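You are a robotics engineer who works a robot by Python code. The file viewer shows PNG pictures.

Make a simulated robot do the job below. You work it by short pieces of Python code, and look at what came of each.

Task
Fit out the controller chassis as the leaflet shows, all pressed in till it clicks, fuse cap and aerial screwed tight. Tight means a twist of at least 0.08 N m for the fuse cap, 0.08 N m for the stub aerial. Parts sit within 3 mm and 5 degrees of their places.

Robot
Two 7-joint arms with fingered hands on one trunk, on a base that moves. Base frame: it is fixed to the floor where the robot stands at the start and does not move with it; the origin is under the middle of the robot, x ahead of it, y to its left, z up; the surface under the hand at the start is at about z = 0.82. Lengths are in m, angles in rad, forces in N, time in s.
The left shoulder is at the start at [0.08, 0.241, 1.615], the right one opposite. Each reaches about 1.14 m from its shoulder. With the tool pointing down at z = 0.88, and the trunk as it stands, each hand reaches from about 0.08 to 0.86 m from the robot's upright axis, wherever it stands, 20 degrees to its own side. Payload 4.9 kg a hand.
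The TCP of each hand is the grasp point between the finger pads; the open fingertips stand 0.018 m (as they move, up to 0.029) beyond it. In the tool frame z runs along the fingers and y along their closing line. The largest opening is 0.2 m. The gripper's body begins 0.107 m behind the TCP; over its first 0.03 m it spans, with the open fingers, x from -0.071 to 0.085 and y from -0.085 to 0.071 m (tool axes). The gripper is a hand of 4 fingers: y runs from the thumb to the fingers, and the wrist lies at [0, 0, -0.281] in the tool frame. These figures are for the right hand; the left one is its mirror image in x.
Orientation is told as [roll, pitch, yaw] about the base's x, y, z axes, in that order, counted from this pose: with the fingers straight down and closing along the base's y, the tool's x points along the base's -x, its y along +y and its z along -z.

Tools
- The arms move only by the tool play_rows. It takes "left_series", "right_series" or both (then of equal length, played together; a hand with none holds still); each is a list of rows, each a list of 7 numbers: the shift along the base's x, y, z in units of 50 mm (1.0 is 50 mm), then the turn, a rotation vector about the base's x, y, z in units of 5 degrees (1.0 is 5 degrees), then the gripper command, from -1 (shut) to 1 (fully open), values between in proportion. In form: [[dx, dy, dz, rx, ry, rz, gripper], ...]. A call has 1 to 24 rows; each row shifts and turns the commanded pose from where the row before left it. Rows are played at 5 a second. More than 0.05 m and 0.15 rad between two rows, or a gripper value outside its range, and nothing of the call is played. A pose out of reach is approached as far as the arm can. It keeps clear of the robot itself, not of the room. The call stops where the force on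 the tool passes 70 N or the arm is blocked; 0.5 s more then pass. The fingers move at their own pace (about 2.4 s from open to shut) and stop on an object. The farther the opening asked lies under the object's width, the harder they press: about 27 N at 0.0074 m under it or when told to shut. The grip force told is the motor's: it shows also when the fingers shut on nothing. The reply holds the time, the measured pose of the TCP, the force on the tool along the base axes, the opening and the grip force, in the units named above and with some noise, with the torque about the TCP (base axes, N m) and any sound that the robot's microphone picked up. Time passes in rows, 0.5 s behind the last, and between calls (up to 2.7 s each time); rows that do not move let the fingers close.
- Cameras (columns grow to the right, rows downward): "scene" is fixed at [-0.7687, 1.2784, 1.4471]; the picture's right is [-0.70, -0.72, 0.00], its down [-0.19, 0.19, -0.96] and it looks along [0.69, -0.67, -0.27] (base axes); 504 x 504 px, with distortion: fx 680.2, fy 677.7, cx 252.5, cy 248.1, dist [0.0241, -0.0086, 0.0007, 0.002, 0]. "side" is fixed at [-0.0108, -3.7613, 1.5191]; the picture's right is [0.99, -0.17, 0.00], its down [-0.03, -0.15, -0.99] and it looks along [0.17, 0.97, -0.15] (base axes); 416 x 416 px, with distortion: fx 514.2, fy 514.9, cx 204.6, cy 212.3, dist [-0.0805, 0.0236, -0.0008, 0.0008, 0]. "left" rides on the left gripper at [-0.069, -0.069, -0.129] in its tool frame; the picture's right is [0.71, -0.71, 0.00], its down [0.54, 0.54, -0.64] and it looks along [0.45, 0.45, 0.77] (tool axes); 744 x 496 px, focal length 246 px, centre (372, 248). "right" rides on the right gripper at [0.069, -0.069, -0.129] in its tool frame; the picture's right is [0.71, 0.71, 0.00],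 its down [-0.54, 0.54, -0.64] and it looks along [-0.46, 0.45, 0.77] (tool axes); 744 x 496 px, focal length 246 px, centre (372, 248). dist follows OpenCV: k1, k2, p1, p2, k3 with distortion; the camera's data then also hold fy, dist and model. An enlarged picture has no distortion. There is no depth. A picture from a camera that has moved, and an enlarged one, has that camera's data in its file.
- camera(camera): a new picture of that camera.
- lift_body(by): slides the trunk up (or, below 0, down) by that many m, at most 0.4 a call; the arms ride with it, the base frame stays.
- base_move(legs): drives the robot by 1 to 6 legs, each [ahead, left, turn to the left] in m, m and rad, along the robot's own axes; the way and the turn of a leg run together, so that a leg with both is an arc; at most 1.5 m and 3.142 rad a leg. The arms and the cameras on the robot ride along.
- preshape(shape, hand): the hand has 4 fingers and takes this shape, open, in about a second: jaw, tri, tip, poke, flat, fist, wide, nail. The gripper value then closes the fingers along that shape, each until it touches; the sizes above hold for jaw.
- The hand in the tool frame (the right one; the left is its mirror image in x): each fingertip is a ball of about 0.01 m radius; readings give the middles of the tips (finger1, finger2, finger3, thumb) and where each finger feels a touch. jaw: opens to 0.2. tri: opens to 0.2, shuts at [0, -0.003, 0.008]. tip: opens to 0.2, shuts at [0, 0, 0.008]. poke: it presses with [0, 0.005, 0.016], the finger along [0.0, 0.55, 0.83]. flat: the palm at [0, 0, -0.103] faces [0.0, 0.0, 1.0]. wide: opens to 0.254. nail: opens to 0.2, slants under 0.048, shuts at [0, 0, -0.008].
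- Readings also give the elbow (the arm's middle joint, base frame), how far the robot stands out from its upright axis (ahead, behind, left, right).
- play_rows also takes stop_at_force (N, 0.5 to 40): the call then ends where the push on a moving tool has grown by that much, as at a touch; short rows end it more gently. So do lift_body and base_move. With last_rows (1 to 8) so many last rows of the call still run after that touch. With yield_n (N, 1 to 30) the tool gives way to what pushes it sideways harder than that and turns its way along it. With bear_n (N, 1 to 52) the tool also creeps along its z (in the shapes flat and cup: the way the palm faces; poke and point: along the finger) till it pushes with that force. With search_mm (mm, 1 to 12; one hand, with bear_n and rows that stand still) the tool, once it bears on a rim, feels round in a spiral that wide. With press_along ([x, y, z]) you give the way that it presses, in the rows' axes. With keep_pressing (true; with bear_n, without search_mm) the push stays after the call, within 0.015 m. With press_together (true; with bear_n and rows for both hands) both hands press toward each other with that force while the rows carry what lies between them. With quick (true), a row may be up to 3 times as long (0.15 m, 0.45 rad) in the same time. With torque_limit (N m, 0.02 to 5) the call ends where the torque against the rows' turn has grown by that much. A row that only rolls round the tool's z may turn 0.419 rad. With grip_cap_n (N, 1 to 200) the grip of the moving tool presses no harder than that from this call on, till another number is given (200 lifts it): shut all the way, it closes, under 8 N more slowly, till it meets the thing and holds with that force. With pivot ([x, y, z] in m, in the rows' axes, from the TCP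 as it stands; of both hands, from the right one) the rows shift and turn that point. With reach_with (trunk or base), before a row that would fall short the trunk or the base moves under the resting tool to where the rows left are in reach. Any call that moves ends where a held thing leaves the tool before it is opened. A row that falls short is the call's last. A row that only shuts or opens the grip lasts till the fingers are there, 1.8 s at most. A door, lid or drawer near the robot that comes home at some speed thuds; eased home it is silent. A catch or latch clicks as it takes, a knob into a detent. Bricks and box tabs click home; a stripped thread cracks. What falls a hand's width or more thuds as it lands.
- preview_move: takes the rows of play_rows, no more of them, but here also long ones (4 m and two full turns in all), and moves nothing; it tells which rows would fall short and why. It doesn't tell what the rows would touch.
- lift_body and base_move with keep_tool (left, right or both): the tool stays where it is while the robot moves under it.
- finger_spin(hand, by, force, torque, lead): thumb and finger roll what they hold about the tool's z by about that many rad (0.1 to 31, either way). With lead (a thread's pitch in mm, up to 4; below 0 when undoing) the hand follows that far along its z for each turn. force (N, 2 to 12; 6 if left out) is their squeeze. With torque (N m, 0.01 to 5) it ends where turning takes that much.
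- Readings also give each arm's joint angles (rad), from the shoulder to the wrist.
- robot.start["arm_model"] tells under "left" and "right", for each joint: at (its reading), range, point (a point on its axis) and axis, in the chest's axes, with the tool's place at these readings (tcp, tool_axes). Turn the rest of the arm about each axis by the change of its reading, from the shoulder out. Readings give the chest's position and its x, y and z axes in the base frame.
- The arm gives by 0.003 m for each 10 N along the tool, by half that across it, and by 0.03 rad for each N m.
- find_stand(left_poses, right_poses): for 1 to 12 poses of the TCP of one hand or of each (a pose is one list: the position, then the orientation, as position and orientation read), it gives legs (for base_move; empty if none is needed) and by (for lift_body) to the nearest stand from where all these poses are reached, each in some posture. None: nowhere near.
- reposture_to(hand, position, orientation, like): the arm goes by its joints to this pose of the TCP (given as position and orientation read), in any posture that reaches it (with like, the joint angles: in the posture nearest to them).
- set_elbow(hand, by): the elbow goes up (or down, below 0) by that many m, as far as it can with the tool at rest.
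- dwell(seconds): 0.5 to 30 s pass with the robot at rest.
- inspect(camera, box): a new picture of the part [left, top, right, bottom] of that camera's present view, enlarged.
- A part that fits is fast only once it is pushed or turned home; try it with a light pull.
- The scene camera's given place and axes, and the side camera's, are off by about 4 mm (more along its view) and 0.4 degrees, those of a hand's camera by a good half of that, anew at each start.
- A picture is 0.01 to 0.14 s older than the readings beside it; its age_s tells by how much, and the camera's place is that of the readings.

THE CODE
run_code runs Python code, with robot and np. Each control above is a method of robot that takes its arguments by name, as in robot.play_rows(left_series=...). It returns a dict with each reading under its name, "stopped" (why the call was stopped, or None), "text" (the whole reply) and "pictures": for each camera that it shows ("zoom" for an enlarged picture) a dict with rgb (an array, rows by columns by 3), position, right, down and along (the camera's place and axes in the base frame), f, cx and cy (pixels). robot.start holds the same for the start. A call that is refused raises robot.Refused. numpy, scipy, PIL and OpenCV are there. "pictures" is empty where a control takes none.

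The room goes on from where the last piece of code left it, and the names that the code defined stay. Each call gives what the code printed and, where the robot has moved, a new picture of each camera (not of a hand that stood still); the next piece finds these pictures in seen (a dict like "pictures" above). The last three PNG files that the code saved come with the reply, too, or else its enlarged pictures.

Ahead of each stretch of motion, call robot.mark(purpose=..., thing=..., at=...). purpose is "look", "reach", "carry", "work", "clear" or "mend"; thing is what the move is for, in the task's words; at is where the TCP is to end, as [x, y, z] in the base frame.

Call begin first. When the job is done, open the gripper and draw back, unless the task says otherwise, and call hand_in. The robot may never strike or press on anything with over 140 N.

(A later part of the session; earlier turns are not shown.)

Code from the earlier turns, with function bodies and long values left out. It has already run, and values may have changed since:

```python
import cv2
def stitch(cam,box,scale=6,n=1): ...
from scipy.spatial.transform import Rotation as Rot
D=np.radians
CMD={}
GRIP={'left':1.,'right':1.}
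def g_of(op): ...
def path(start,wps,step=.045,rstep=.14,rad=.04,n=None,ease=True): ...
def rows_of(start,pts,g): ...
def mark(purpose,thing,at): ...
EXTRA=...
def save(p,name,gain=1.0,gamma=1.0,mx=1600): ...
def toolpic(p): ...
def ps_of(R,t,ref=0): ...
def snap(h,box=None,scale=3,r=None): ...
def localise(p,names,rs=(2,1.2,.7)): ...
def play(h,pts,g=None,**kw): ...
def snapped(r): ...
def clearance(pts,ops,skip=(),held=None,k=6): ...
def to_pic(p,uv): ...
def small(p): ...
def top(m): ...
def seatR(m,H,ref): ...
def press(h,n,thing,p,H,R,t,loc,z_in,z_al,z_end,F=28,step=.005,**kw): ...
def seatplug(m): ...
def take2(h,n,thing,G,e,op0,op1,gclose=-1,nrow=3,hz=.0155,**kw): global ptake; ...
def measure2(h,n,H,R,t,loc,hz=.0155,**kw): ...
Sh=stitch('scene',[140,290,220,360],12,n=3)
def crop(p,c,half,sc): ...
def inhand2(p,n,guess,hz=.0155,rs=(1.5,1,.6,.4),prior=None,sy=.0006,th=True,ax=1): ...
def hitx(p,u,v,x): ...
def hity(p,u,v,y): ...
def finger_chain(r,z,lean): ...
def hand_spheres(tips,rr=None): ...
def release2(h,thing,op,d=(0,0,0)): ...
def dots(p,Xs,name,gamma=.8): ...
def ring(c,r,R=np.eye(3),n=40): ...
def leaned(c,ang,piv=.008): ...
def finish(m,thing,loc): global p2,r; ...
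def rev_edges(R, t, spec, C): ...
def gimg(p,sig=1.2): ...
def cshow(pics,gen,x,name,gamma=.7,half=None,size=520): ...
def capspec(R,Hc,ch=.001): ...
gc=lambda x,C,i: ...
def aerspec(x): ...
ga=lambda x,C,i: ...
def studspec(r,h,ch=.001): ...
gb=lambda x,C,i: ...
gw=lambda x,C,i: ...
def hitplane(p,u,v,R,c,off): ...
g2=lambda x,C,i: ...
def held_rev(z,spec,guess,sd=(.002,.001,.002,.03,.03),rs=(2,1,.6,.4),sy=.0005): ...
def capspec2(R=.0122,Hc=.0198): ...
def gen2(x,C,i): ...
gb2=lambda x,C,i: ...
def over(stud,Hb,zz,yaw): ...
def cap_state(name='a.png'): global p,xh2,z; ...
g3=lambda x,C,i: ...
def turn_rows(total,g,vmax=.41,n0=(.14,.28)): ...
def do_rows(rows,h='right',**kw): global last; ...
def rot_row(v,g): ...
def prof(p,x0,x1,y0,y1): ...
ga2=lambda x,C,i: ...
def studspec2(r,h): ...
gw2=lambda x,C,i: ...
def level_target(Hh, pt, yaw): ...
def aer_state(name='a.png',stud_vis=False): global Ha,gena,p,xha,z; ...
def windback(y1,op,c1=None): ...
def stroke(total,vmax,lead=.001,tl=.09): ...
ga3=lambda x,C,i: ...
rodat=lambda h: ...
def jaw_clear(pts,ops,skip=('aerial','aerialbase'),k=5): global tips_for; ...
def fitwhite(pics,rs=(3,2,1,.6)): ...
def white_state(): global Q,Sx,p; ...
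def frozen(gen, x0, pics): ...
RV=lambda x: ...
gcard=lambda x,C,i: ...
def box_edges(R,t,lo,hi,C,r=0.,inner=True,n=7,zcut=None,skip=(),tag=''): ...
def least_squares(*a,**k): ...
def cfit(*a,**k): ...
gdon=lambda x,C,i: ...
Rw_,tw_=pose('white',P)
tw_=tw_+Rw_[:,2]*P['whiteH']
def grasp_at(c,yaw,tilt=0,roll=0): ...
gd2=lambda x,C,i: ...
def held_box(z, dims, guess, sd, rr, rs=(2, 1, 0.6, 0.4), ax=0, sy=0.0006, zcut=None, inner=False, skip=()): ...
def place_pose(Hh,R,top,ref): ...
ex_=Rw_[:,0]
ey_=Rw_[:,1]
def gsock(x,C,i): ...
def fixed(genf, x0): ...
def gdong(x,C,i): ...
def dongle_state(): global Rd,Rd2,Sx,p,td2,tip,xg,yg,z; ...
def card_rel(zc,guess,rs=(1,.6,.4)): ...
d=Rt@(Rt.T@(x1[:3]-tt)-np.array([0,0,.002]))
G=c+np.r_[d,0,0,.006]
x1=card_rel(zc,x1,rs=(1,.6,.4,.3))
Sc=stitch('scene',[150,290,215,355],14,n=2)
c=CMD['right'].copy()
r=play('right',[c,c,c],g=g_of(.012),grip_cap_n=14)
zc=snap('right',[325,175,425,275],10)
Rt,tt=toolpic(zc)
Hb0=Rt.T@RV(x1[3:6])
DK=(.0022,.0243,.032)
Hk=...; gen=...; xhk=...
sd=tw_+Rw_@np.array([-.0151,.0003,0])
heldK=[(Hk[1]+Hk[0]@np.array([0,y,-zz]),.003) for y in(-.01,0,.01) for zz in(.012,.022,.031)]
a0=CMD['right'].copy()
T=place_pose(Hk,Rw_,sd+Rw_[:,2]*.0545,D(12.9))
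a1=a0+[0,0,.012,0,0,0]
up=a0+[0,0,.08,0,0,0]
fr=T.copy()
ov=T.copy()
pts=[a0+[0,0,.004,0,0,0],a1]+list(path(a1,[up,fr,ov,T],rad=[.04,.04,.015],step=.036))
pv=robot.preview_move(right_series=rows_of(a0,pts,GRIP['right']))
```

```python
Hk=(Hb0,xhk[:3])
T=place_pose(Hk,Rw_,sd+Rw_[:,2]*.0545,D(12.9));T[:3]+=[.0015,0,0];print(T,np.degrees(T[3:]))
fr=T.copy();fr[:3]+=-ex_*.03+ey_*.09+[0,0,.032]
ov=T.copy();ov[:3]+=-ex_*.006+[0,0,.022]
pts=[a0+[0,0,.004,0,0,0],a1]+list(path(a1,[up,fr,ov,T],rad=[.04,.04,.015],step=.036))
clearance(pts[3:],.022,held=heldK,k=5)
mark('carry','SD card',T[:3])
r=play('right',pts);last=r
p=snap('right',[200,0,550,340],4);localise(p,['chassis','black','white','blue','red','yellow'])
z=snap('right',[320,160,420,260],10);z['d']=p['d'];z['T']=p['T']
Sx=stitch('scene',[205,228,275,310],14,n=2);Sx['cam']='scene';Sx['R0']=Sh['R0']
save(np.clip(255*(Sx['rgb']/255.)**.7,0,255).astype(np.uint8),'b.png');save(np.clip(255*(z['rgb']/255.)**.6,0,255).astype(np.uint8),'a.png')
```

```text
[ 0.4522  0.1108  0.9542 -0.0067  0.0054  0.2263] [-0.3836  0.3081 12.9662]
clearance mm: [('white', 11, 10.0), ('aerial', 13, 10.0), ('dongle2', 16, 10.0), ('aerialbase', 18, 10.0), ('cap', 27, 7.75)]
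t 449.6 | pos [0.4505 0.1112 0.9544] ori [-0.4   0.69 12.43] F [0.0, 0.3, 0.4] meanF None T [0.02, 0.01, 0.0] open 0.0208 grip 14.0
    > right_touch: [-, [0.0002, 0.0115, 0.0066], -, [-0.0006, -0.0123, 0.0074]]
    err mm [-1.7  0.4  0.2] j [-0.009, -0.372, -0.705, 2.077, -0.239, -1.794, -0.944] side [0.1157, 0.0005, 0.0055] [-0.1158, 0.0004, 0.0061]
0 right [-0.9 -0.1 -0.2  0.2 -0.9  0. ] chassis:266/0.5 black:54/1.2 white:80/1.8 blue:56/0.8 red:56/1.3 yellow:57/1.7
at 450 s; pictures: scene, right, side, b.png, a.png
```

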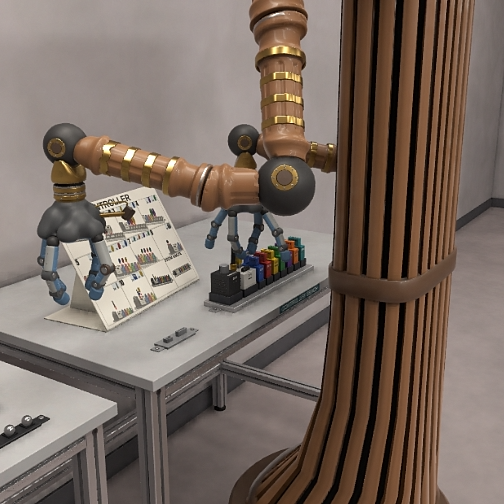

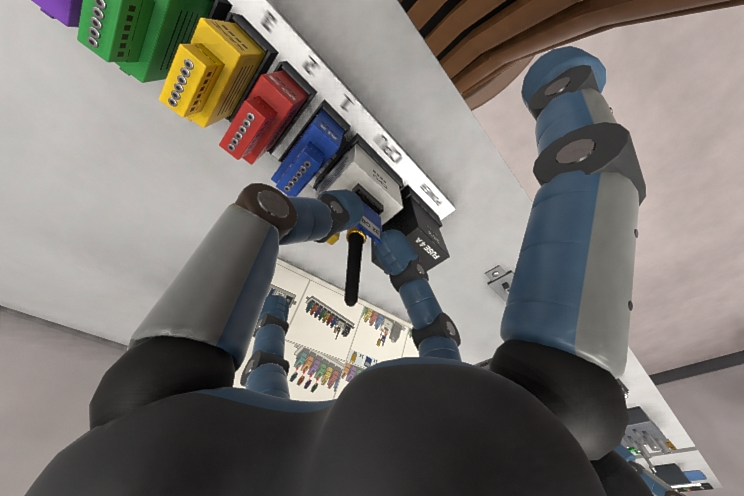

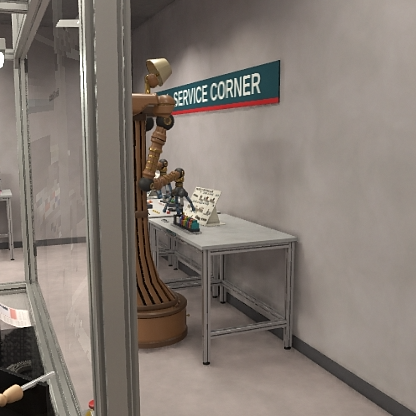

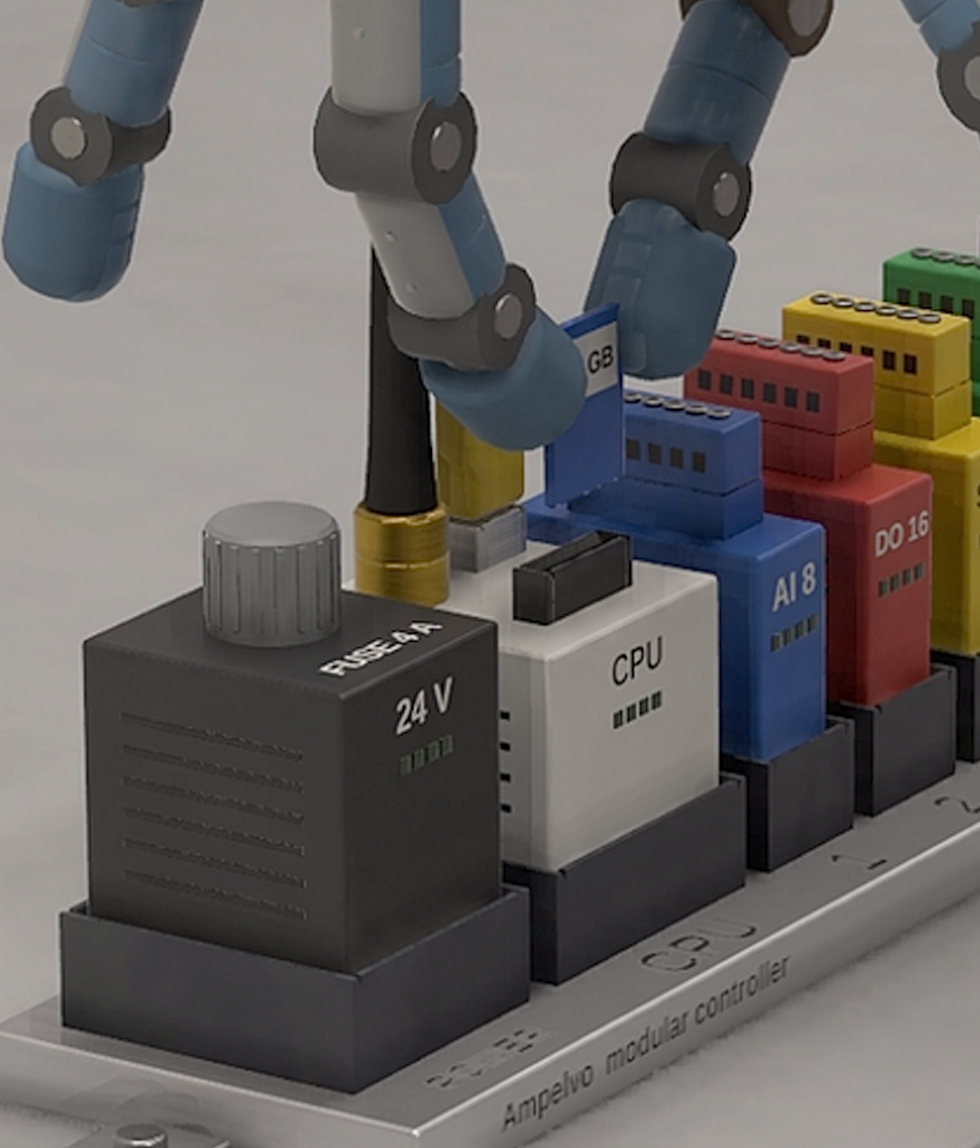

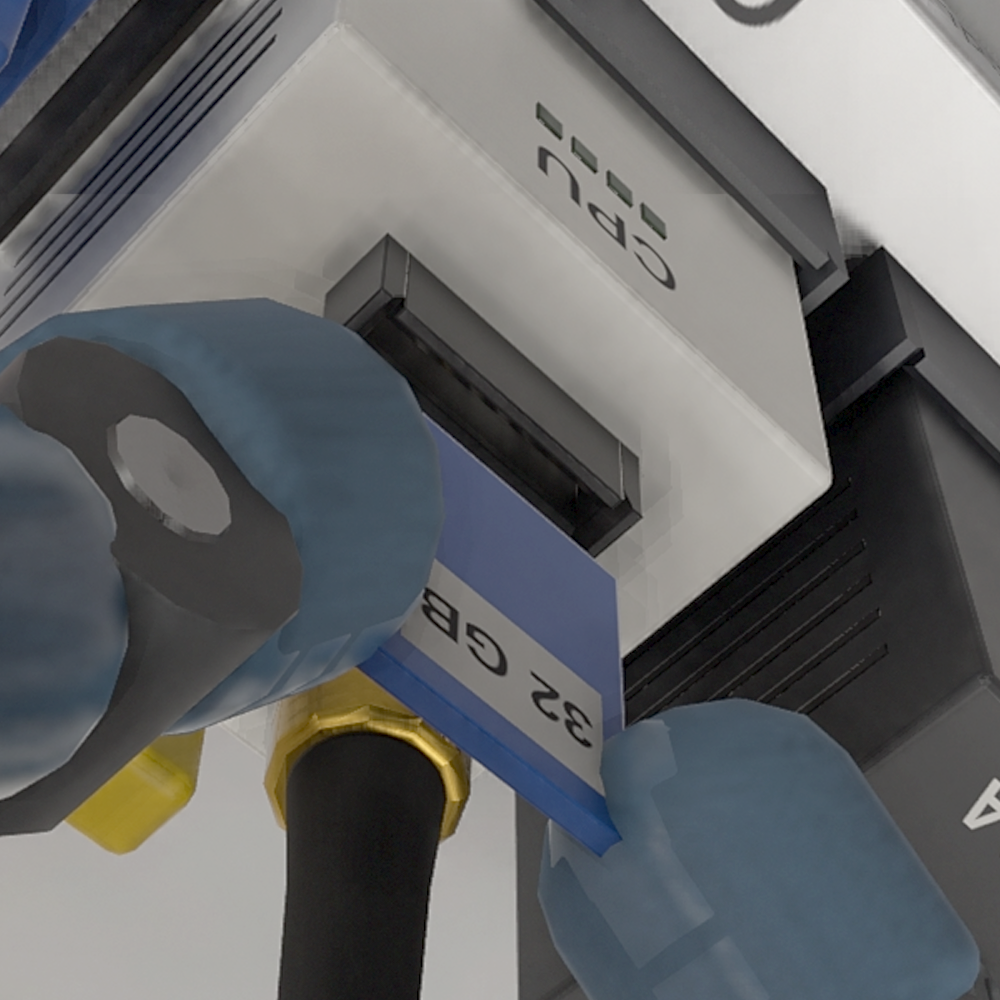

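```python
def RVx(v): return Rot.from_rotvec(v).as_matrix()
def gslot(y,C,i):
    return box_edges(RVx(y[3:6])@Rw_,sd+Rw_[:,2]*.0094+y[:3],[-.00375,-.0146,-.0094],[.00375,.0146,0],C,r=0,inner=False,n=9,tag='s')
yS=cfit([z,Sx],gslot,np.zeros(6),[.001,.001,.001,.002,.002,.01],rs=(1,.6,.4))
rimK=sd+Rw_[:,2]*.0094+yS[:3];RS=RVx(yS[3:6])@Rw_;print('slot',(yS[:3]*1000).round(2),np.degrees(yS[3:]).round(2))
cshow([z,Sx],gslot,yS,'a.png',size=700,half=220)
def card_state(L=.032,hide=0.):
    global Rk,tk,yk,gk,bot
    Rt,tt=toolpic(z);R0=Rt@Hk[0];t0=tt+Rt@Hk[1]
    def gk(y,C,i):
        X,Tn=box_edges(RVx(y[3:6])@R0,t0+y[:3],[-.0011,-.01205,-L],[.0011,.01205,0],C,inner=True,n=11,tag='k',zcut=(-(L-hide) if hide else None))
        return X,Tn
    yk=cfit([z,Sx],gk,np.zeros(6),[.0007,.0007,.0007,.02,.02,.02],rs=(.9,.6,.4,.3))
    Rk=RVx(yk[3:6])@R0;tk=t0+yk[:3];bot=tk-Rk[:,2]*L
    print('yk',(yk[:3]*1000).round(2),np.degrees(yk[3:]).round(2),'bottom - rim mm',(RS.T@(bot-rimK)*1000).round(2),'rot',np.degrees(Rot.from_matrix(RS.T@Rk).as_rotvec()).round(2))
    cshow([z,Sx],gk,yk,'b.png',size=700,half=260)
card_state()
```

```text
slot [ 1.01 -0.34  0.38] [-0.01  0.02  0.01]
yk [ 0.13  0.   -0.13] [-0.25  2.09  1.21] bottom - rim mm [-2.33 -0.5  12.63] rot [0.33 2.41 0.77]
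at 450 s; pictures: a.png, b.png
```

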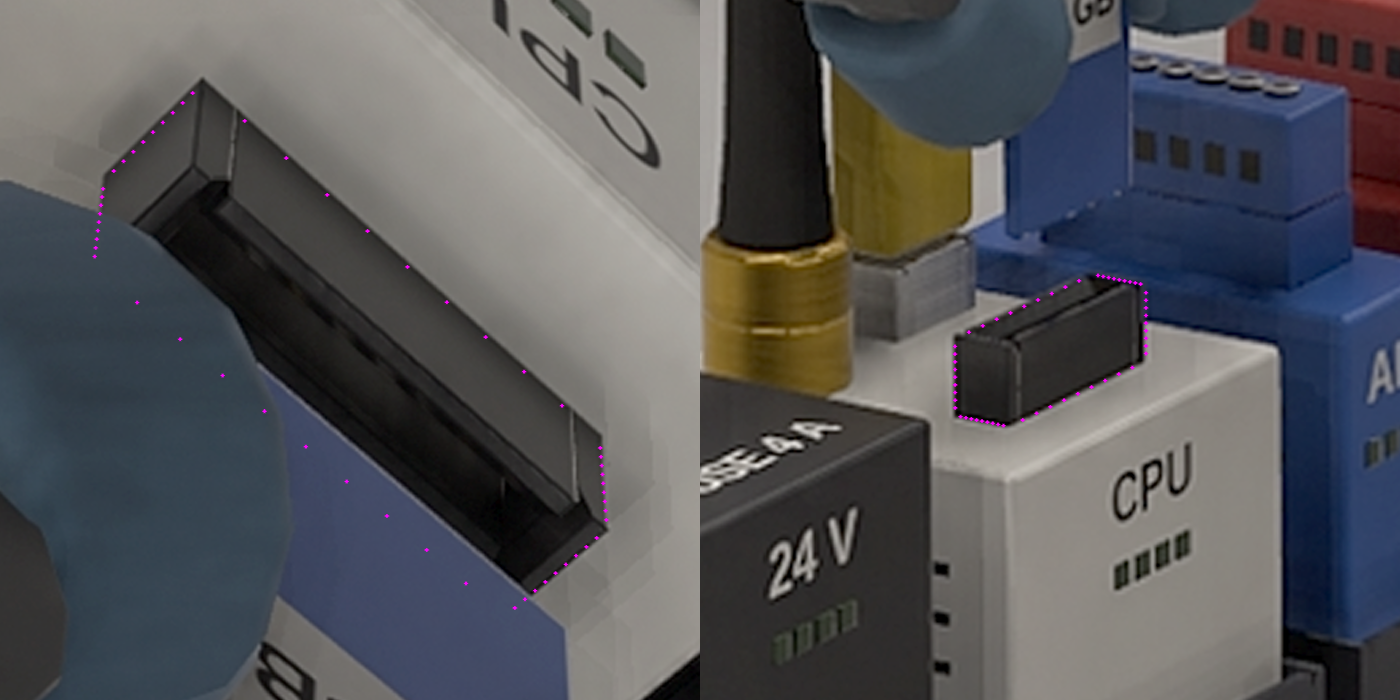

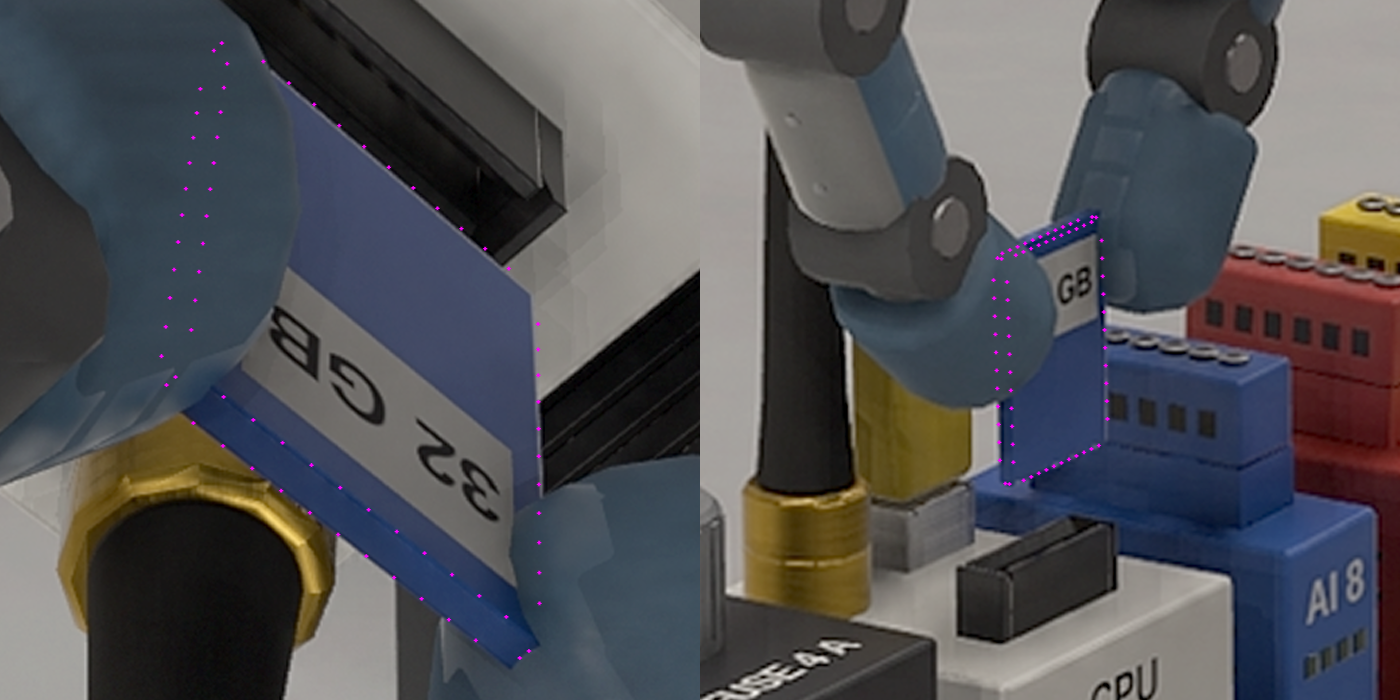

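```python
Rt,tt=toolpic(z);Hk=(Rt.T@Rk,Rt.T@(tk-tt))
now=ps_of(Rt,tt,D(12.9))
want=place_pose(Hk,RS@RVx([0,np.radians(.3),0]),rimK+RS@np.array([0,.0002,.032+.0028]),D(12.9))
d=want-now;print((d[:3]*1000).round(1),np.degrees(d[3:]).round(2))
c=CMD['right'].copy();mark('carry','SD card',c[:3]+d[:3])
r=play('right',[c+d*np.array([.8,.8,.45,.8,.8,.8]),c+d*np.array([1,1,.85,1,1,1]),c+d]);last=r
def look():
    global p,z,Sx
    p=snap('right',[200,0,550,340],4);localise(p,['chassis','black','white','blue','red','yellow'])
    z=snap('right',[320,160,420,260],10);z['d']=p['d'];z['T']=p['T']
    Sx=stitch('scene',[205,228,275,310],14,n=2);Sx['cam']='scene';Sx['R0']=Sh['R0']
look()
yS2=cfit([z,Sx],gslot,yS,[.001,.001,.001,.002,.002,.01],rs=(.8,.6,.4));print((yS2[:3]*1000).round(2))
card_state()
```

```text
[ 0.7  1.1 -9.8] [-0.3  -2.11 -0.77]
t 450.7 | pos [0.4512 0.1131 0.9435] ori [-0.57 -1.55 12.03] F [-0.7, 0.0, 0.4] meanF None T [-0.02, 0.04, 0.01] open 0.0208 grip 14.1
    > right_touch: [-, [0.0001, 0.0119, 0.007], -, [0.0003, -0.0126, 0.0072]]
    err mm [-1.7  1.2 -0.9] j [-0.054, -0.379, -0.681, 2.063, -0.264, -1.74, -0.913] side [0.1157, 0.0005, 0.0055] [-0.1158, 0.0004, 0.0061]
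0 right [ 0.4 -0.4 -0.2  0.1 -0.4  0.8] chassis:266/0.5 black:53/1.0 white:70/1.3 blue:54/0.6 red:58/2.7 yellow:46/2.3
[ 1.03 -0.33  0.36]
yk [-0.16 -0.2   0.31] [ 0.21 -0.34 -0.65] bottom - rim mm [0.34 0.45 2.4 ] rot [ 0.08 -0.2  -0.4 ]
at 451 s; pictures: scene, right, side, b.png
```

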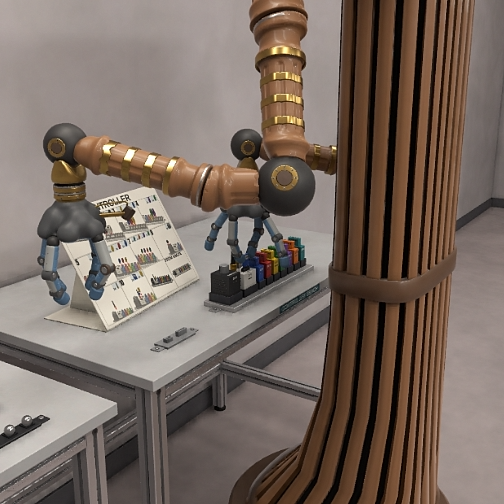

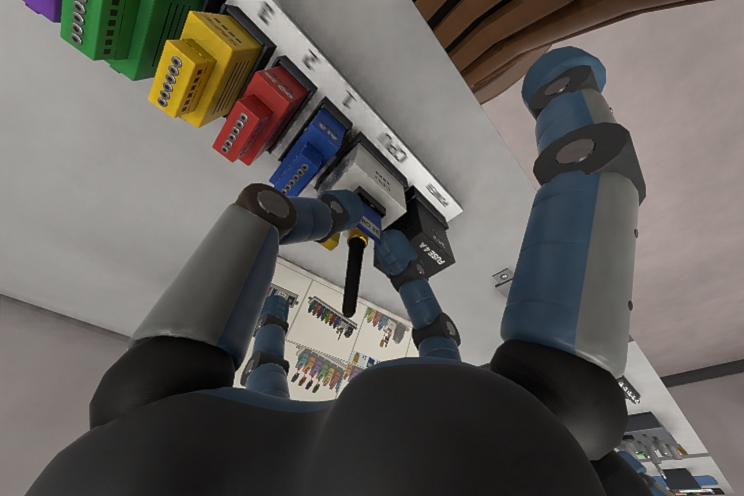

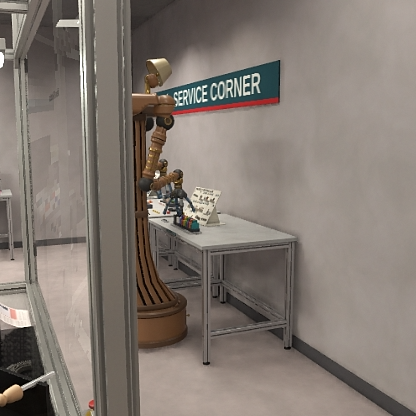

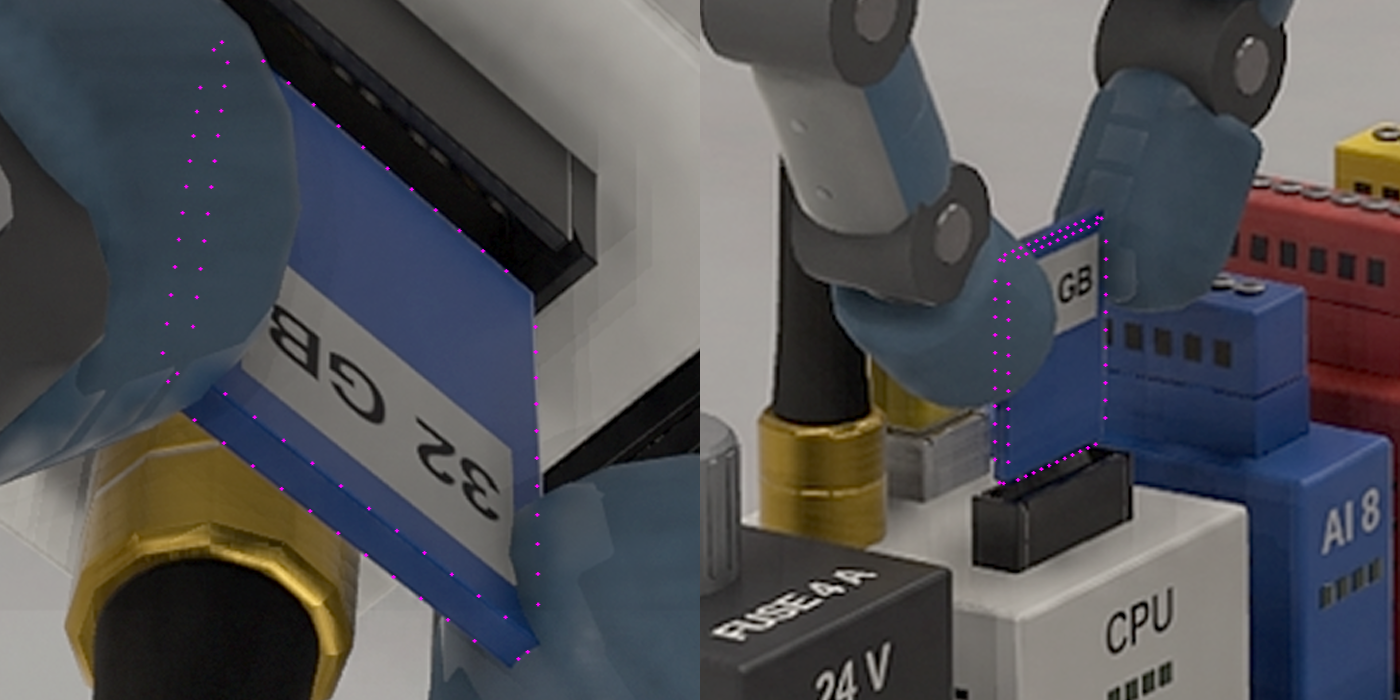

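```python
c=CMD['right'].copy();z0=r['right_position'][2]
now=ps_of(*toolpic(z),D(12.9));clearance([now-[0,0,.014,0,0,0]]*2,.022,k=6)
d=RS@np.array([-.0003,-.0003,0])
mark('work','SD card (press into the slot)',c[:3]+d-[0,0,.013])
pts=[c+np.r_[d-RS[:,2]*s,0,0,0] for s in np.r_[.001,np.arange(.0025,.018,.0015)]]
r=play('right',pts,stop_at_force=5);last=r
print(snapped(r),'sunk',z0-r['right_position'][2])
look();card_state(hide=.010)
```

```text
clearance mm: [('white', 5, 0.0), ('cap', 10, 0.0), ('pblue', 11, 0.0), ('aerialbase', 11, 0.0), ('aerial', 13, 0.0), ('dongle2', 15, 0.0)]
t 453.1 | pos [0.4509 0.1109 0.935 ] ori [-0.57 -1.55 12.03] F [0.4, -1.5, 1.6] meanF None T [-0.01, -0.01, 0.01] open 0.0202 grip 13.8
    > right_touch: [-, [-0.0003, 0.0137, 0.0074], -, [0.0008, -0.0109, 0.0073]]
    > stopped in row 9 (right hand): the force on the tool changed by as much as was asked; the commanded pose now lies on the row's line, as far along as the tool got
    err mm [-1.9 -0.6  0. ] j [-0.058, -0.382, -0.674, 2.046, -0.262, -1.719, -0.911] side [0.1157, 0.0005, 0.0055] [-0.115, 0.0001, 0.0055]
False sunk 0.008499999999999952
0 right [-1.7  0.   0.2  0.9 -0.8  0.6] chassis:269/0.6 black:60/1.0 white:79/0.6 blue:51/0.6 red:60/2.8 yellow:36/2.3
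yk [0.29 0.31 0.07] [1.03 0.07 1.22] bottom - rim mm [ 0.03  1.18 -6.04] rot [1.   0.03 1.42]
at 453 s; pictures: scene, right, side, b.png
```

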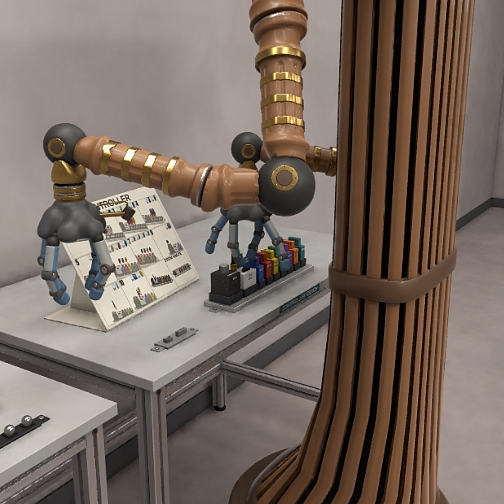

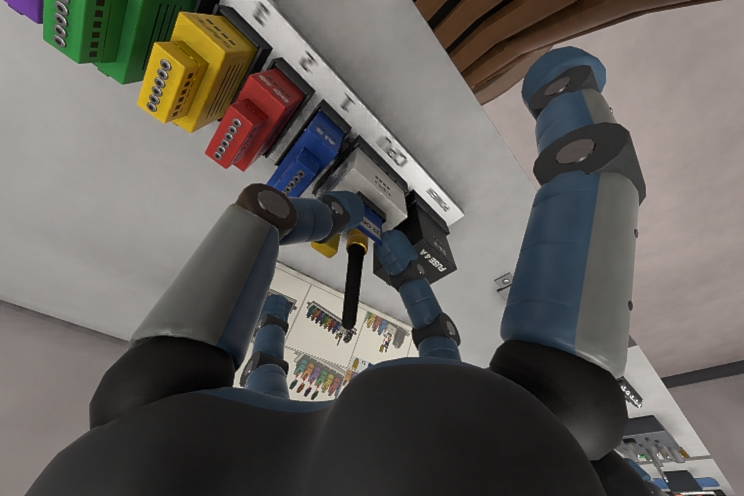

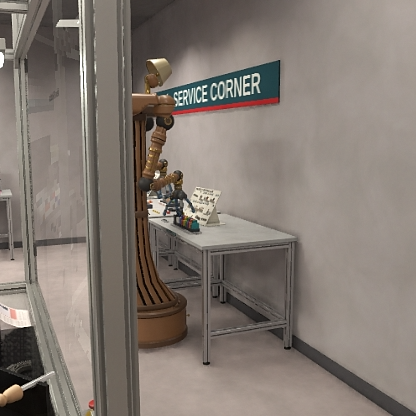

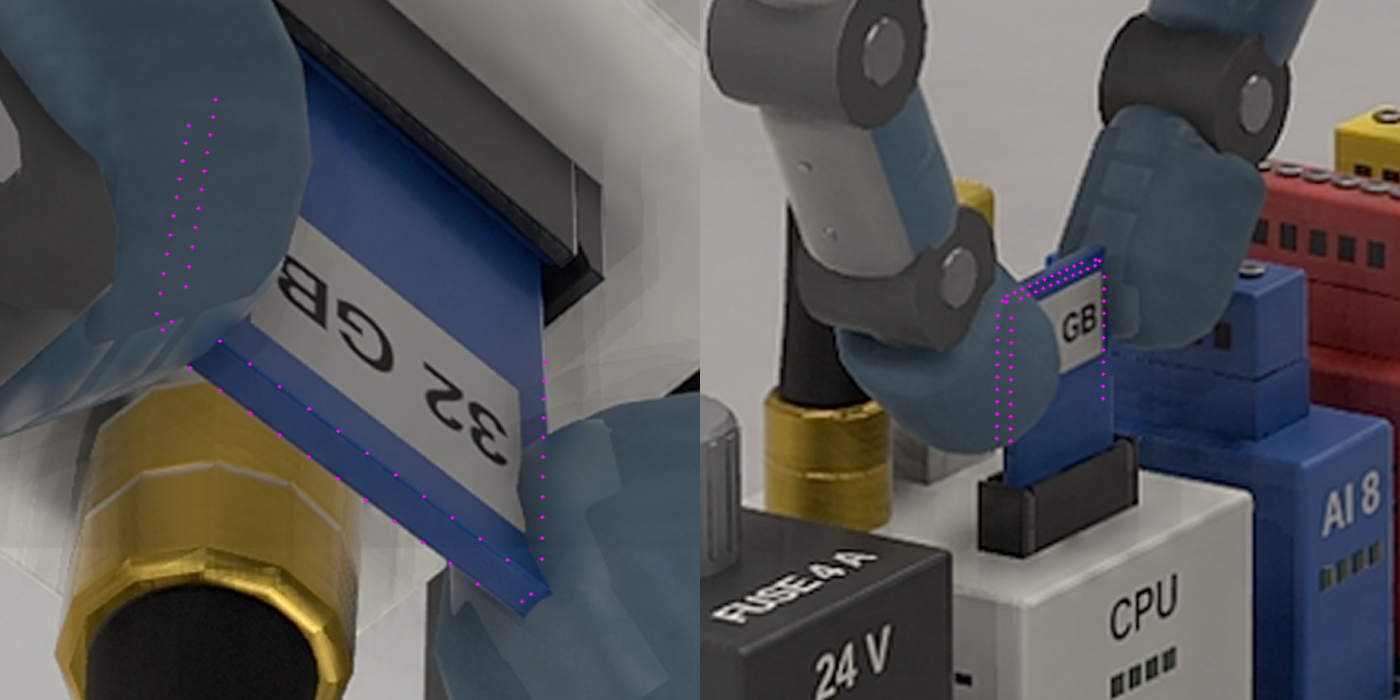

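```python
c=CMD['right'].copy()
d=RS@np.array([0,-.0004,0])
mark('work','SD card (press till it clicks)',c[:3]+d-[0,0,.006])
pts=[c+np.r_[d-RS[:,2]*s,0,0,0] for s in np.arange(.0015,.0155,.0015)]
r=play('right',pts,stop_at_force=15);last=r
print(snapped(r),'sunk',z0-r['right_position'][2])
look();card_state(hide=.012)
```

```text
t 455.4 | pos [0.4511 0.1112 0.9254] ori [-0.52 -1.66 12.03] F [0.6, -0.2, 12.2] meanF None T [0.02, -0.02, 0.02] open 0.0204 grip 13.9
    > right_touch: [-, [0.0004, 0.0141, 0.008], -, [-0.0004, -0.0109, 0.007]]
    > heard: snap
    err mm [-1.8  0.   5.4] j [-0.059, -0.384, -0.663, 2.023, -0.26, -1.689, -0.911] side [0.1157, 0.0005, 0.0055] [-0.115, 0.0001, 0.0055]
True sunk 0.018100000000000005
0 right [-1.2 -0.4  0.1  2.5  0.5  1.8] chassis:271/0.6 black:62/1.1 white:79/0.8 blue:49/0.8 red:58/2.4 yellow:23/2.1
yk [-0.19  0.44 -0.67] [-0.61  0.45 -0.11] bottom - rim mm [ -0.78   0.34 -17.34] rot [-0.43  0.73  0.07]
at 455 s; pictures: scene, right, side, b.png
```

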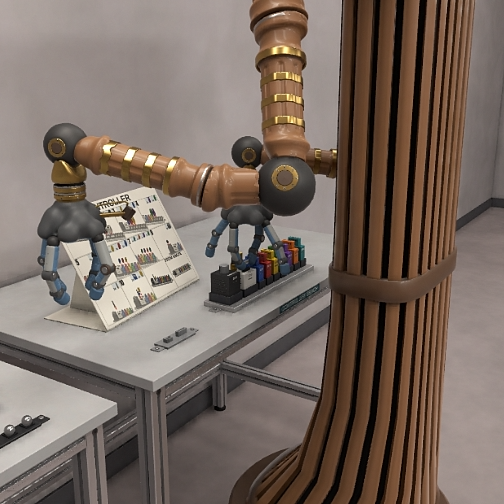

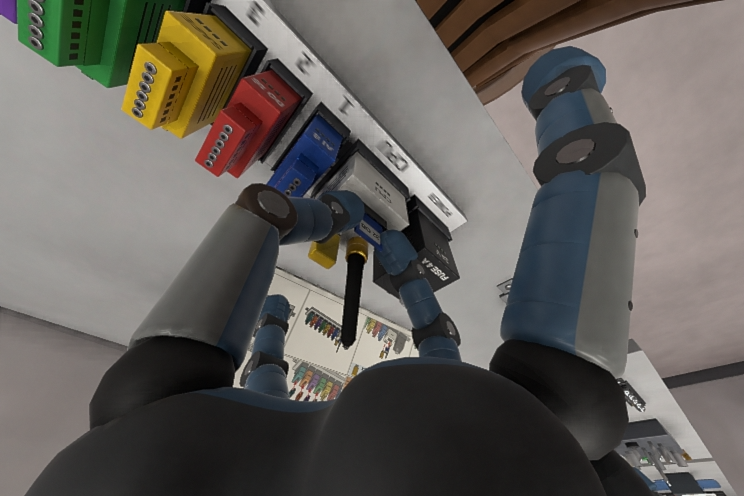

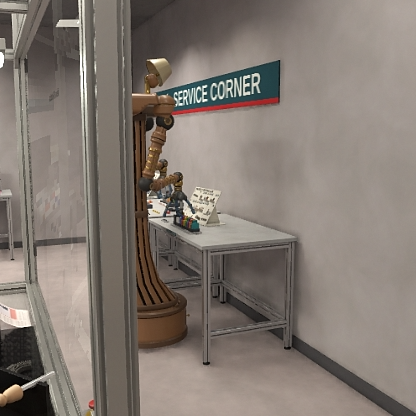

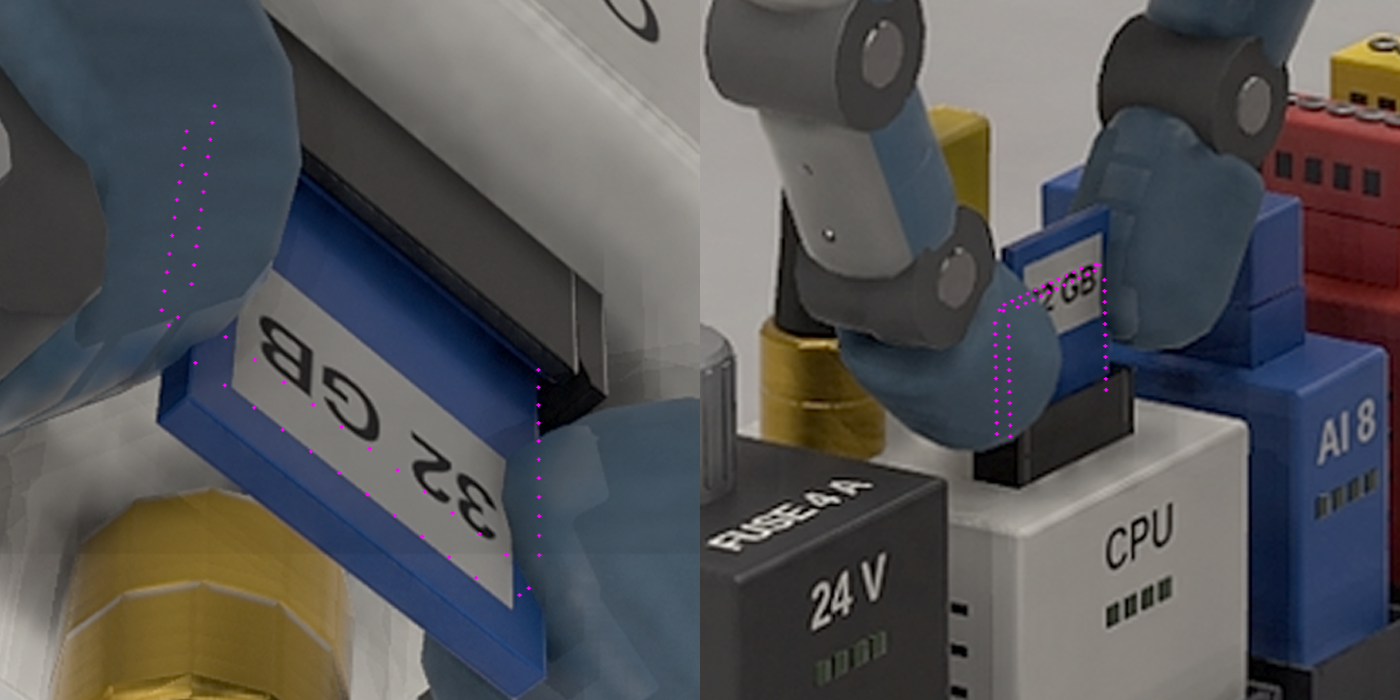

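```python
F=r['right_contact_force'][2];c=CMD['right'].copy();dz=(F+4.0)/2250.
mark('work','SD card (light pull)',np.array(r['right_position'])+[0,0,.002])
r=play('right',[c+np.r_[0,0,dz*s,0,0,0] for s in(.6,1,1,1)]);last=r
look()
Hk=(Hk[0],Hk[1]+np.array([0,0,-.007]))
card_state(hide=.012)
```

```text
t 456.3 | pos [0.4501 0.1108 0.9269] ori [-0.57 -1.55 12.03] F [0.3, -0.7, 1.1] meanF [0.01, -0.17, 0.86] T [0.03, 0.0, -0.02] open 0.0201 grip 14.0
    > right_touch: [-, [-0.0003, 0.0131, 0.0074], -, [0.0, -0.0111, 0.0068]]
    err mm [-2.8 -0.4 -0.3] j [-0.061, -0.382, -0.667, 2.028, -0.26, -1.7, -0.909] side [0.1157, 0.0005, 0.0055] [-0.115, 0.0001, 0.0055]
0 right [-0.3  0.3  0.3  1.4  0.8  1.3] chassis:267/0.5 black:62/1.0 white:79/0.6 blue:48/0.6 red:58/2.3 yellow:27/2.3
yk [ 0.7   0.5  -0.84] [-0.21  2.6   0.42] bottom - rim mm [-1.17  0.77 -8.19] rot [0.38 2.83 0.63]
at 456 s; pictures: scene, side, b.png
```

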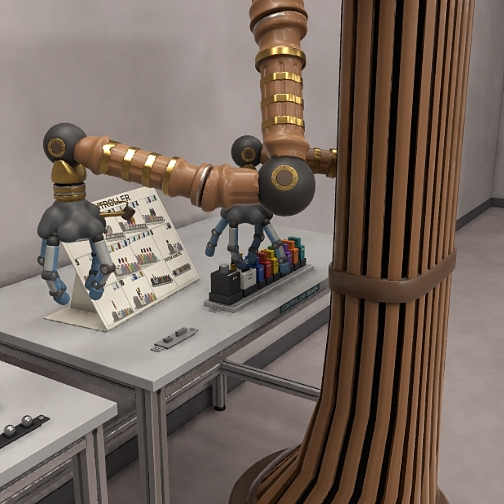

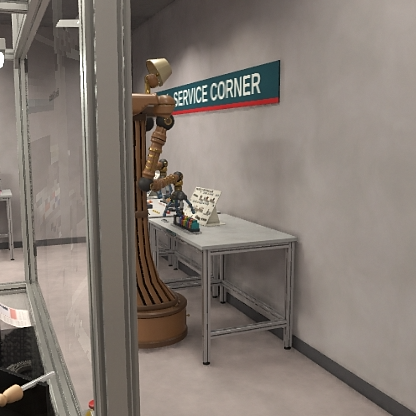

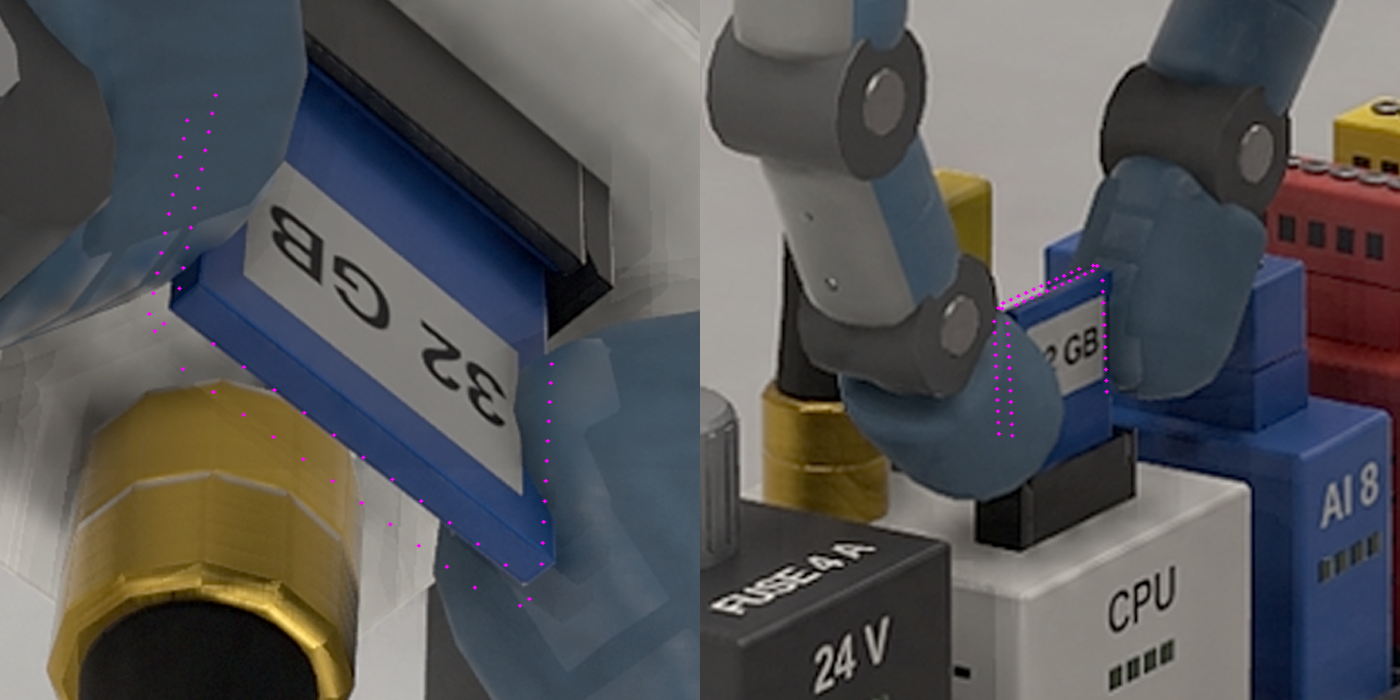

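```python
Sa=Sx;c=CMD['right'].copy()
mark('work','SD card (light pull)',np.array(r['right_position'])+[0,0,.002])
r=play('right',[c+np.r_[0,0,.0026*s,0,0,0] for s in(.6,1,1,1)]);last=r
look()
g=lambda v:np.clip(255*(v['rgb'][330:680,420:770]/255.)**.6,0,255).astype(np.uint8)
save(cv2.resize(np.hstack([g(Sa),g(Sx)]),None,fx=2,fy=2,interpolation=cv2.INTER_CUBIC),'a.png')
```

```text
t 457.3 | pos [0.4498 0.1103 0.9293] ori [-0.52 -1.55 12.03] F [0.2, 1.2, -4.1] meanF [0.27, 0.75, -3.92] T [0.03, 0.0, 0.01] open 0.0198 grip 14.3
    > right_touch: [-, [-0.0002, 0.0132, 0.0078], -, [-0.0003, -0.0118, 0.0065]]
    err mm [-3.1 -0.9 -0.5] j [-0.061, -0.384, -0.665, 2.033, -0.26, -1.703, -0.911] side [0.1157, 0.0005, 0.0055] [-0.115, 0.0001, 0.0055]
0 right [-0.2  0.3 -1.1  1.1 -0.5  1.5] chassis:276/0.5 black:61/1.1 white:82/1.3 blue:48/0.6 red:58/2.3 yellow:28/2.3
at 457 s; pictures: scene, side, a.png
```

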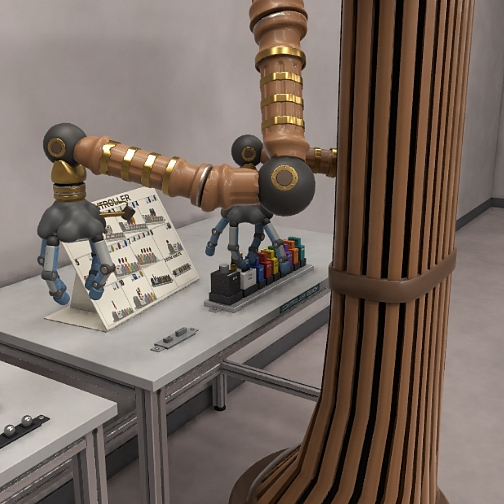

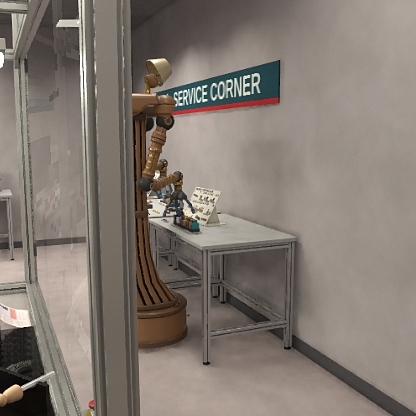

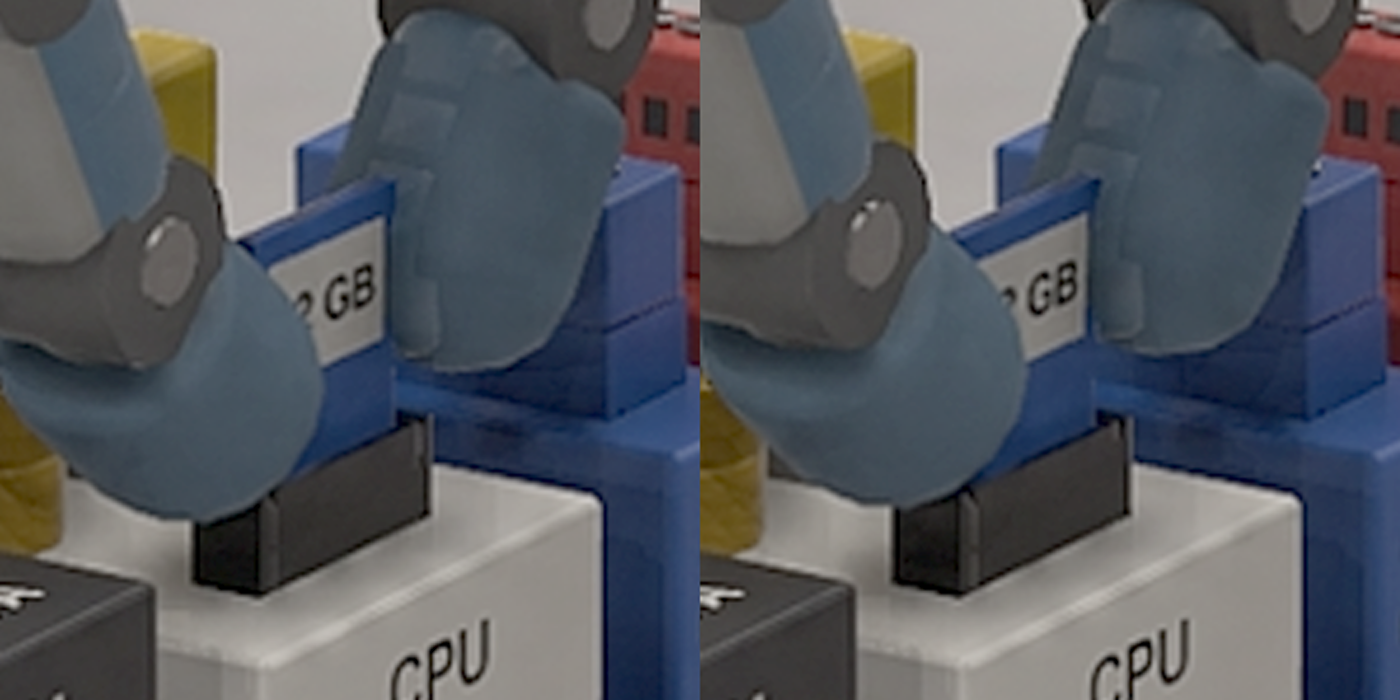

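```python
c0=CMD['right'].copy();c0[2]-=.0015
u1=c0.copy();u1[:3]+=[-.001,0,.045]
u2=u1.copy();u2[:3]+=-ex_*.03+[0,0,.05]
end=np.r_[.37,.02,1.08,0,0,np.radians(12.9)]
pts=path(c0,[u1,u2,end],rad=[.015,.03],step=.04)
ops=[.033 if q[2]<1.01 else .08 for q in pts]
print(np.array(pts).round(3))
clearance(pts,.033,k=6);clearance([q for q in pts if q[2]>=1.01],.1,k=4)
pv=robot.preview_move(right_series=rows_of(CMD['right'],pts,g_of(.033)));print(pv['text'][:200])
if 'every row is in reach' in pv['text']:
    r=release2('right','SD card',.033,d=(0,0,-.0015));last=r
    if r['right_finger_force']<1.5:
        mark('clear','SD card',end[:3])
        rows=rows_of(CMD['right'],pts,g_of(.033))
        for row,o in zip(rows,ops): row[6]=g_of(o)
        r=do_rows(rows);CMD['right']=np.array(pts[-1])
Sx=stitch('scene',[200,222,315,315],11,n=2);Sx['cam']='scene';Sx['R0']=Sh['R0']
save(np.clip(255*(Sx['rgb']/255.)**.7,0,255).astype(np.uint8),'b.png')
```

```text
[[ 0.452  0.111  0.948 -0.012 -0.031  0.213]
 [ 0.446  0.11   0.983 -0.012 -0.031  0.213]
 [ 0.428  0.104  1.013 -0.012 -0.031  0.213]
 [ 0.41   0.084  1.036 -0.009 -0.024  0.216]
 [ 0.394  0.058  1.054 -0.005 -0.014  0.22 ]
 [ 0.377  0.032  1.072 -0.002 -0.004  0.223]
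 [ 0.37   0.02   1.08   0.     0.     0.225]]
clearance mm: [('aerial', 13, 0.0), ('dongle2', 15, 0.0), ('pblue', 19, 0.0), ('cap', 20, 0.0), ('aerialbase', 22, 0.0), ('white', 24, 0.0)]
clearance mm: [('aerial', 51, 0.5), ('cap', 70, 0.0), ('pblue', 78, 0.0), ('pred', 82, 0.0)]
every row is in reach
right fingertips at the last pose, as now bent (base frame): [[0.254, -0.005, 1.074], [0.363, 0.039, 1.072], [0.48, 0.045, 1.074], [0.372, 0.002, 1.073]]
t 458.2 | pos [0.4498 0.1106 0.929 ] ori [-0.57 -1.55 12.03] F [-1.1, 0.7, -0.2] meanF None T [0.03, 0.02, 0.01] open 0.0266 grip 0.0
    err mm [-3.1 -0.6  0.7] j [-0.061, -0.382, -0.667, 2.032, -0.26, -1.703, -0.909] side [0.1178, 0.0001, 0.0052] [-0.1173, 0.0001, 0.0053]
t 460.3 | pos [0.3673 0.0201 1.0805] ori [ 0.    0.17 12.49] F [-1.3, -0.9, 0.7] meanF None T [0.0, 0.0, -0.02] open 0.0824 grip 0.1
    j [-0.284, -0.579, -0.576, 2.534, -0.333, -2.011, -0.935] tips [[0.1458, -0.0001, -0.0146], [0.0003, 0.0499, 0.0078], [-0.1459, -0.0001, -0.0121], [0.0001, -0.0502, 0.0085]]
at 460 s; pictures: scene, right, side, b.png
```

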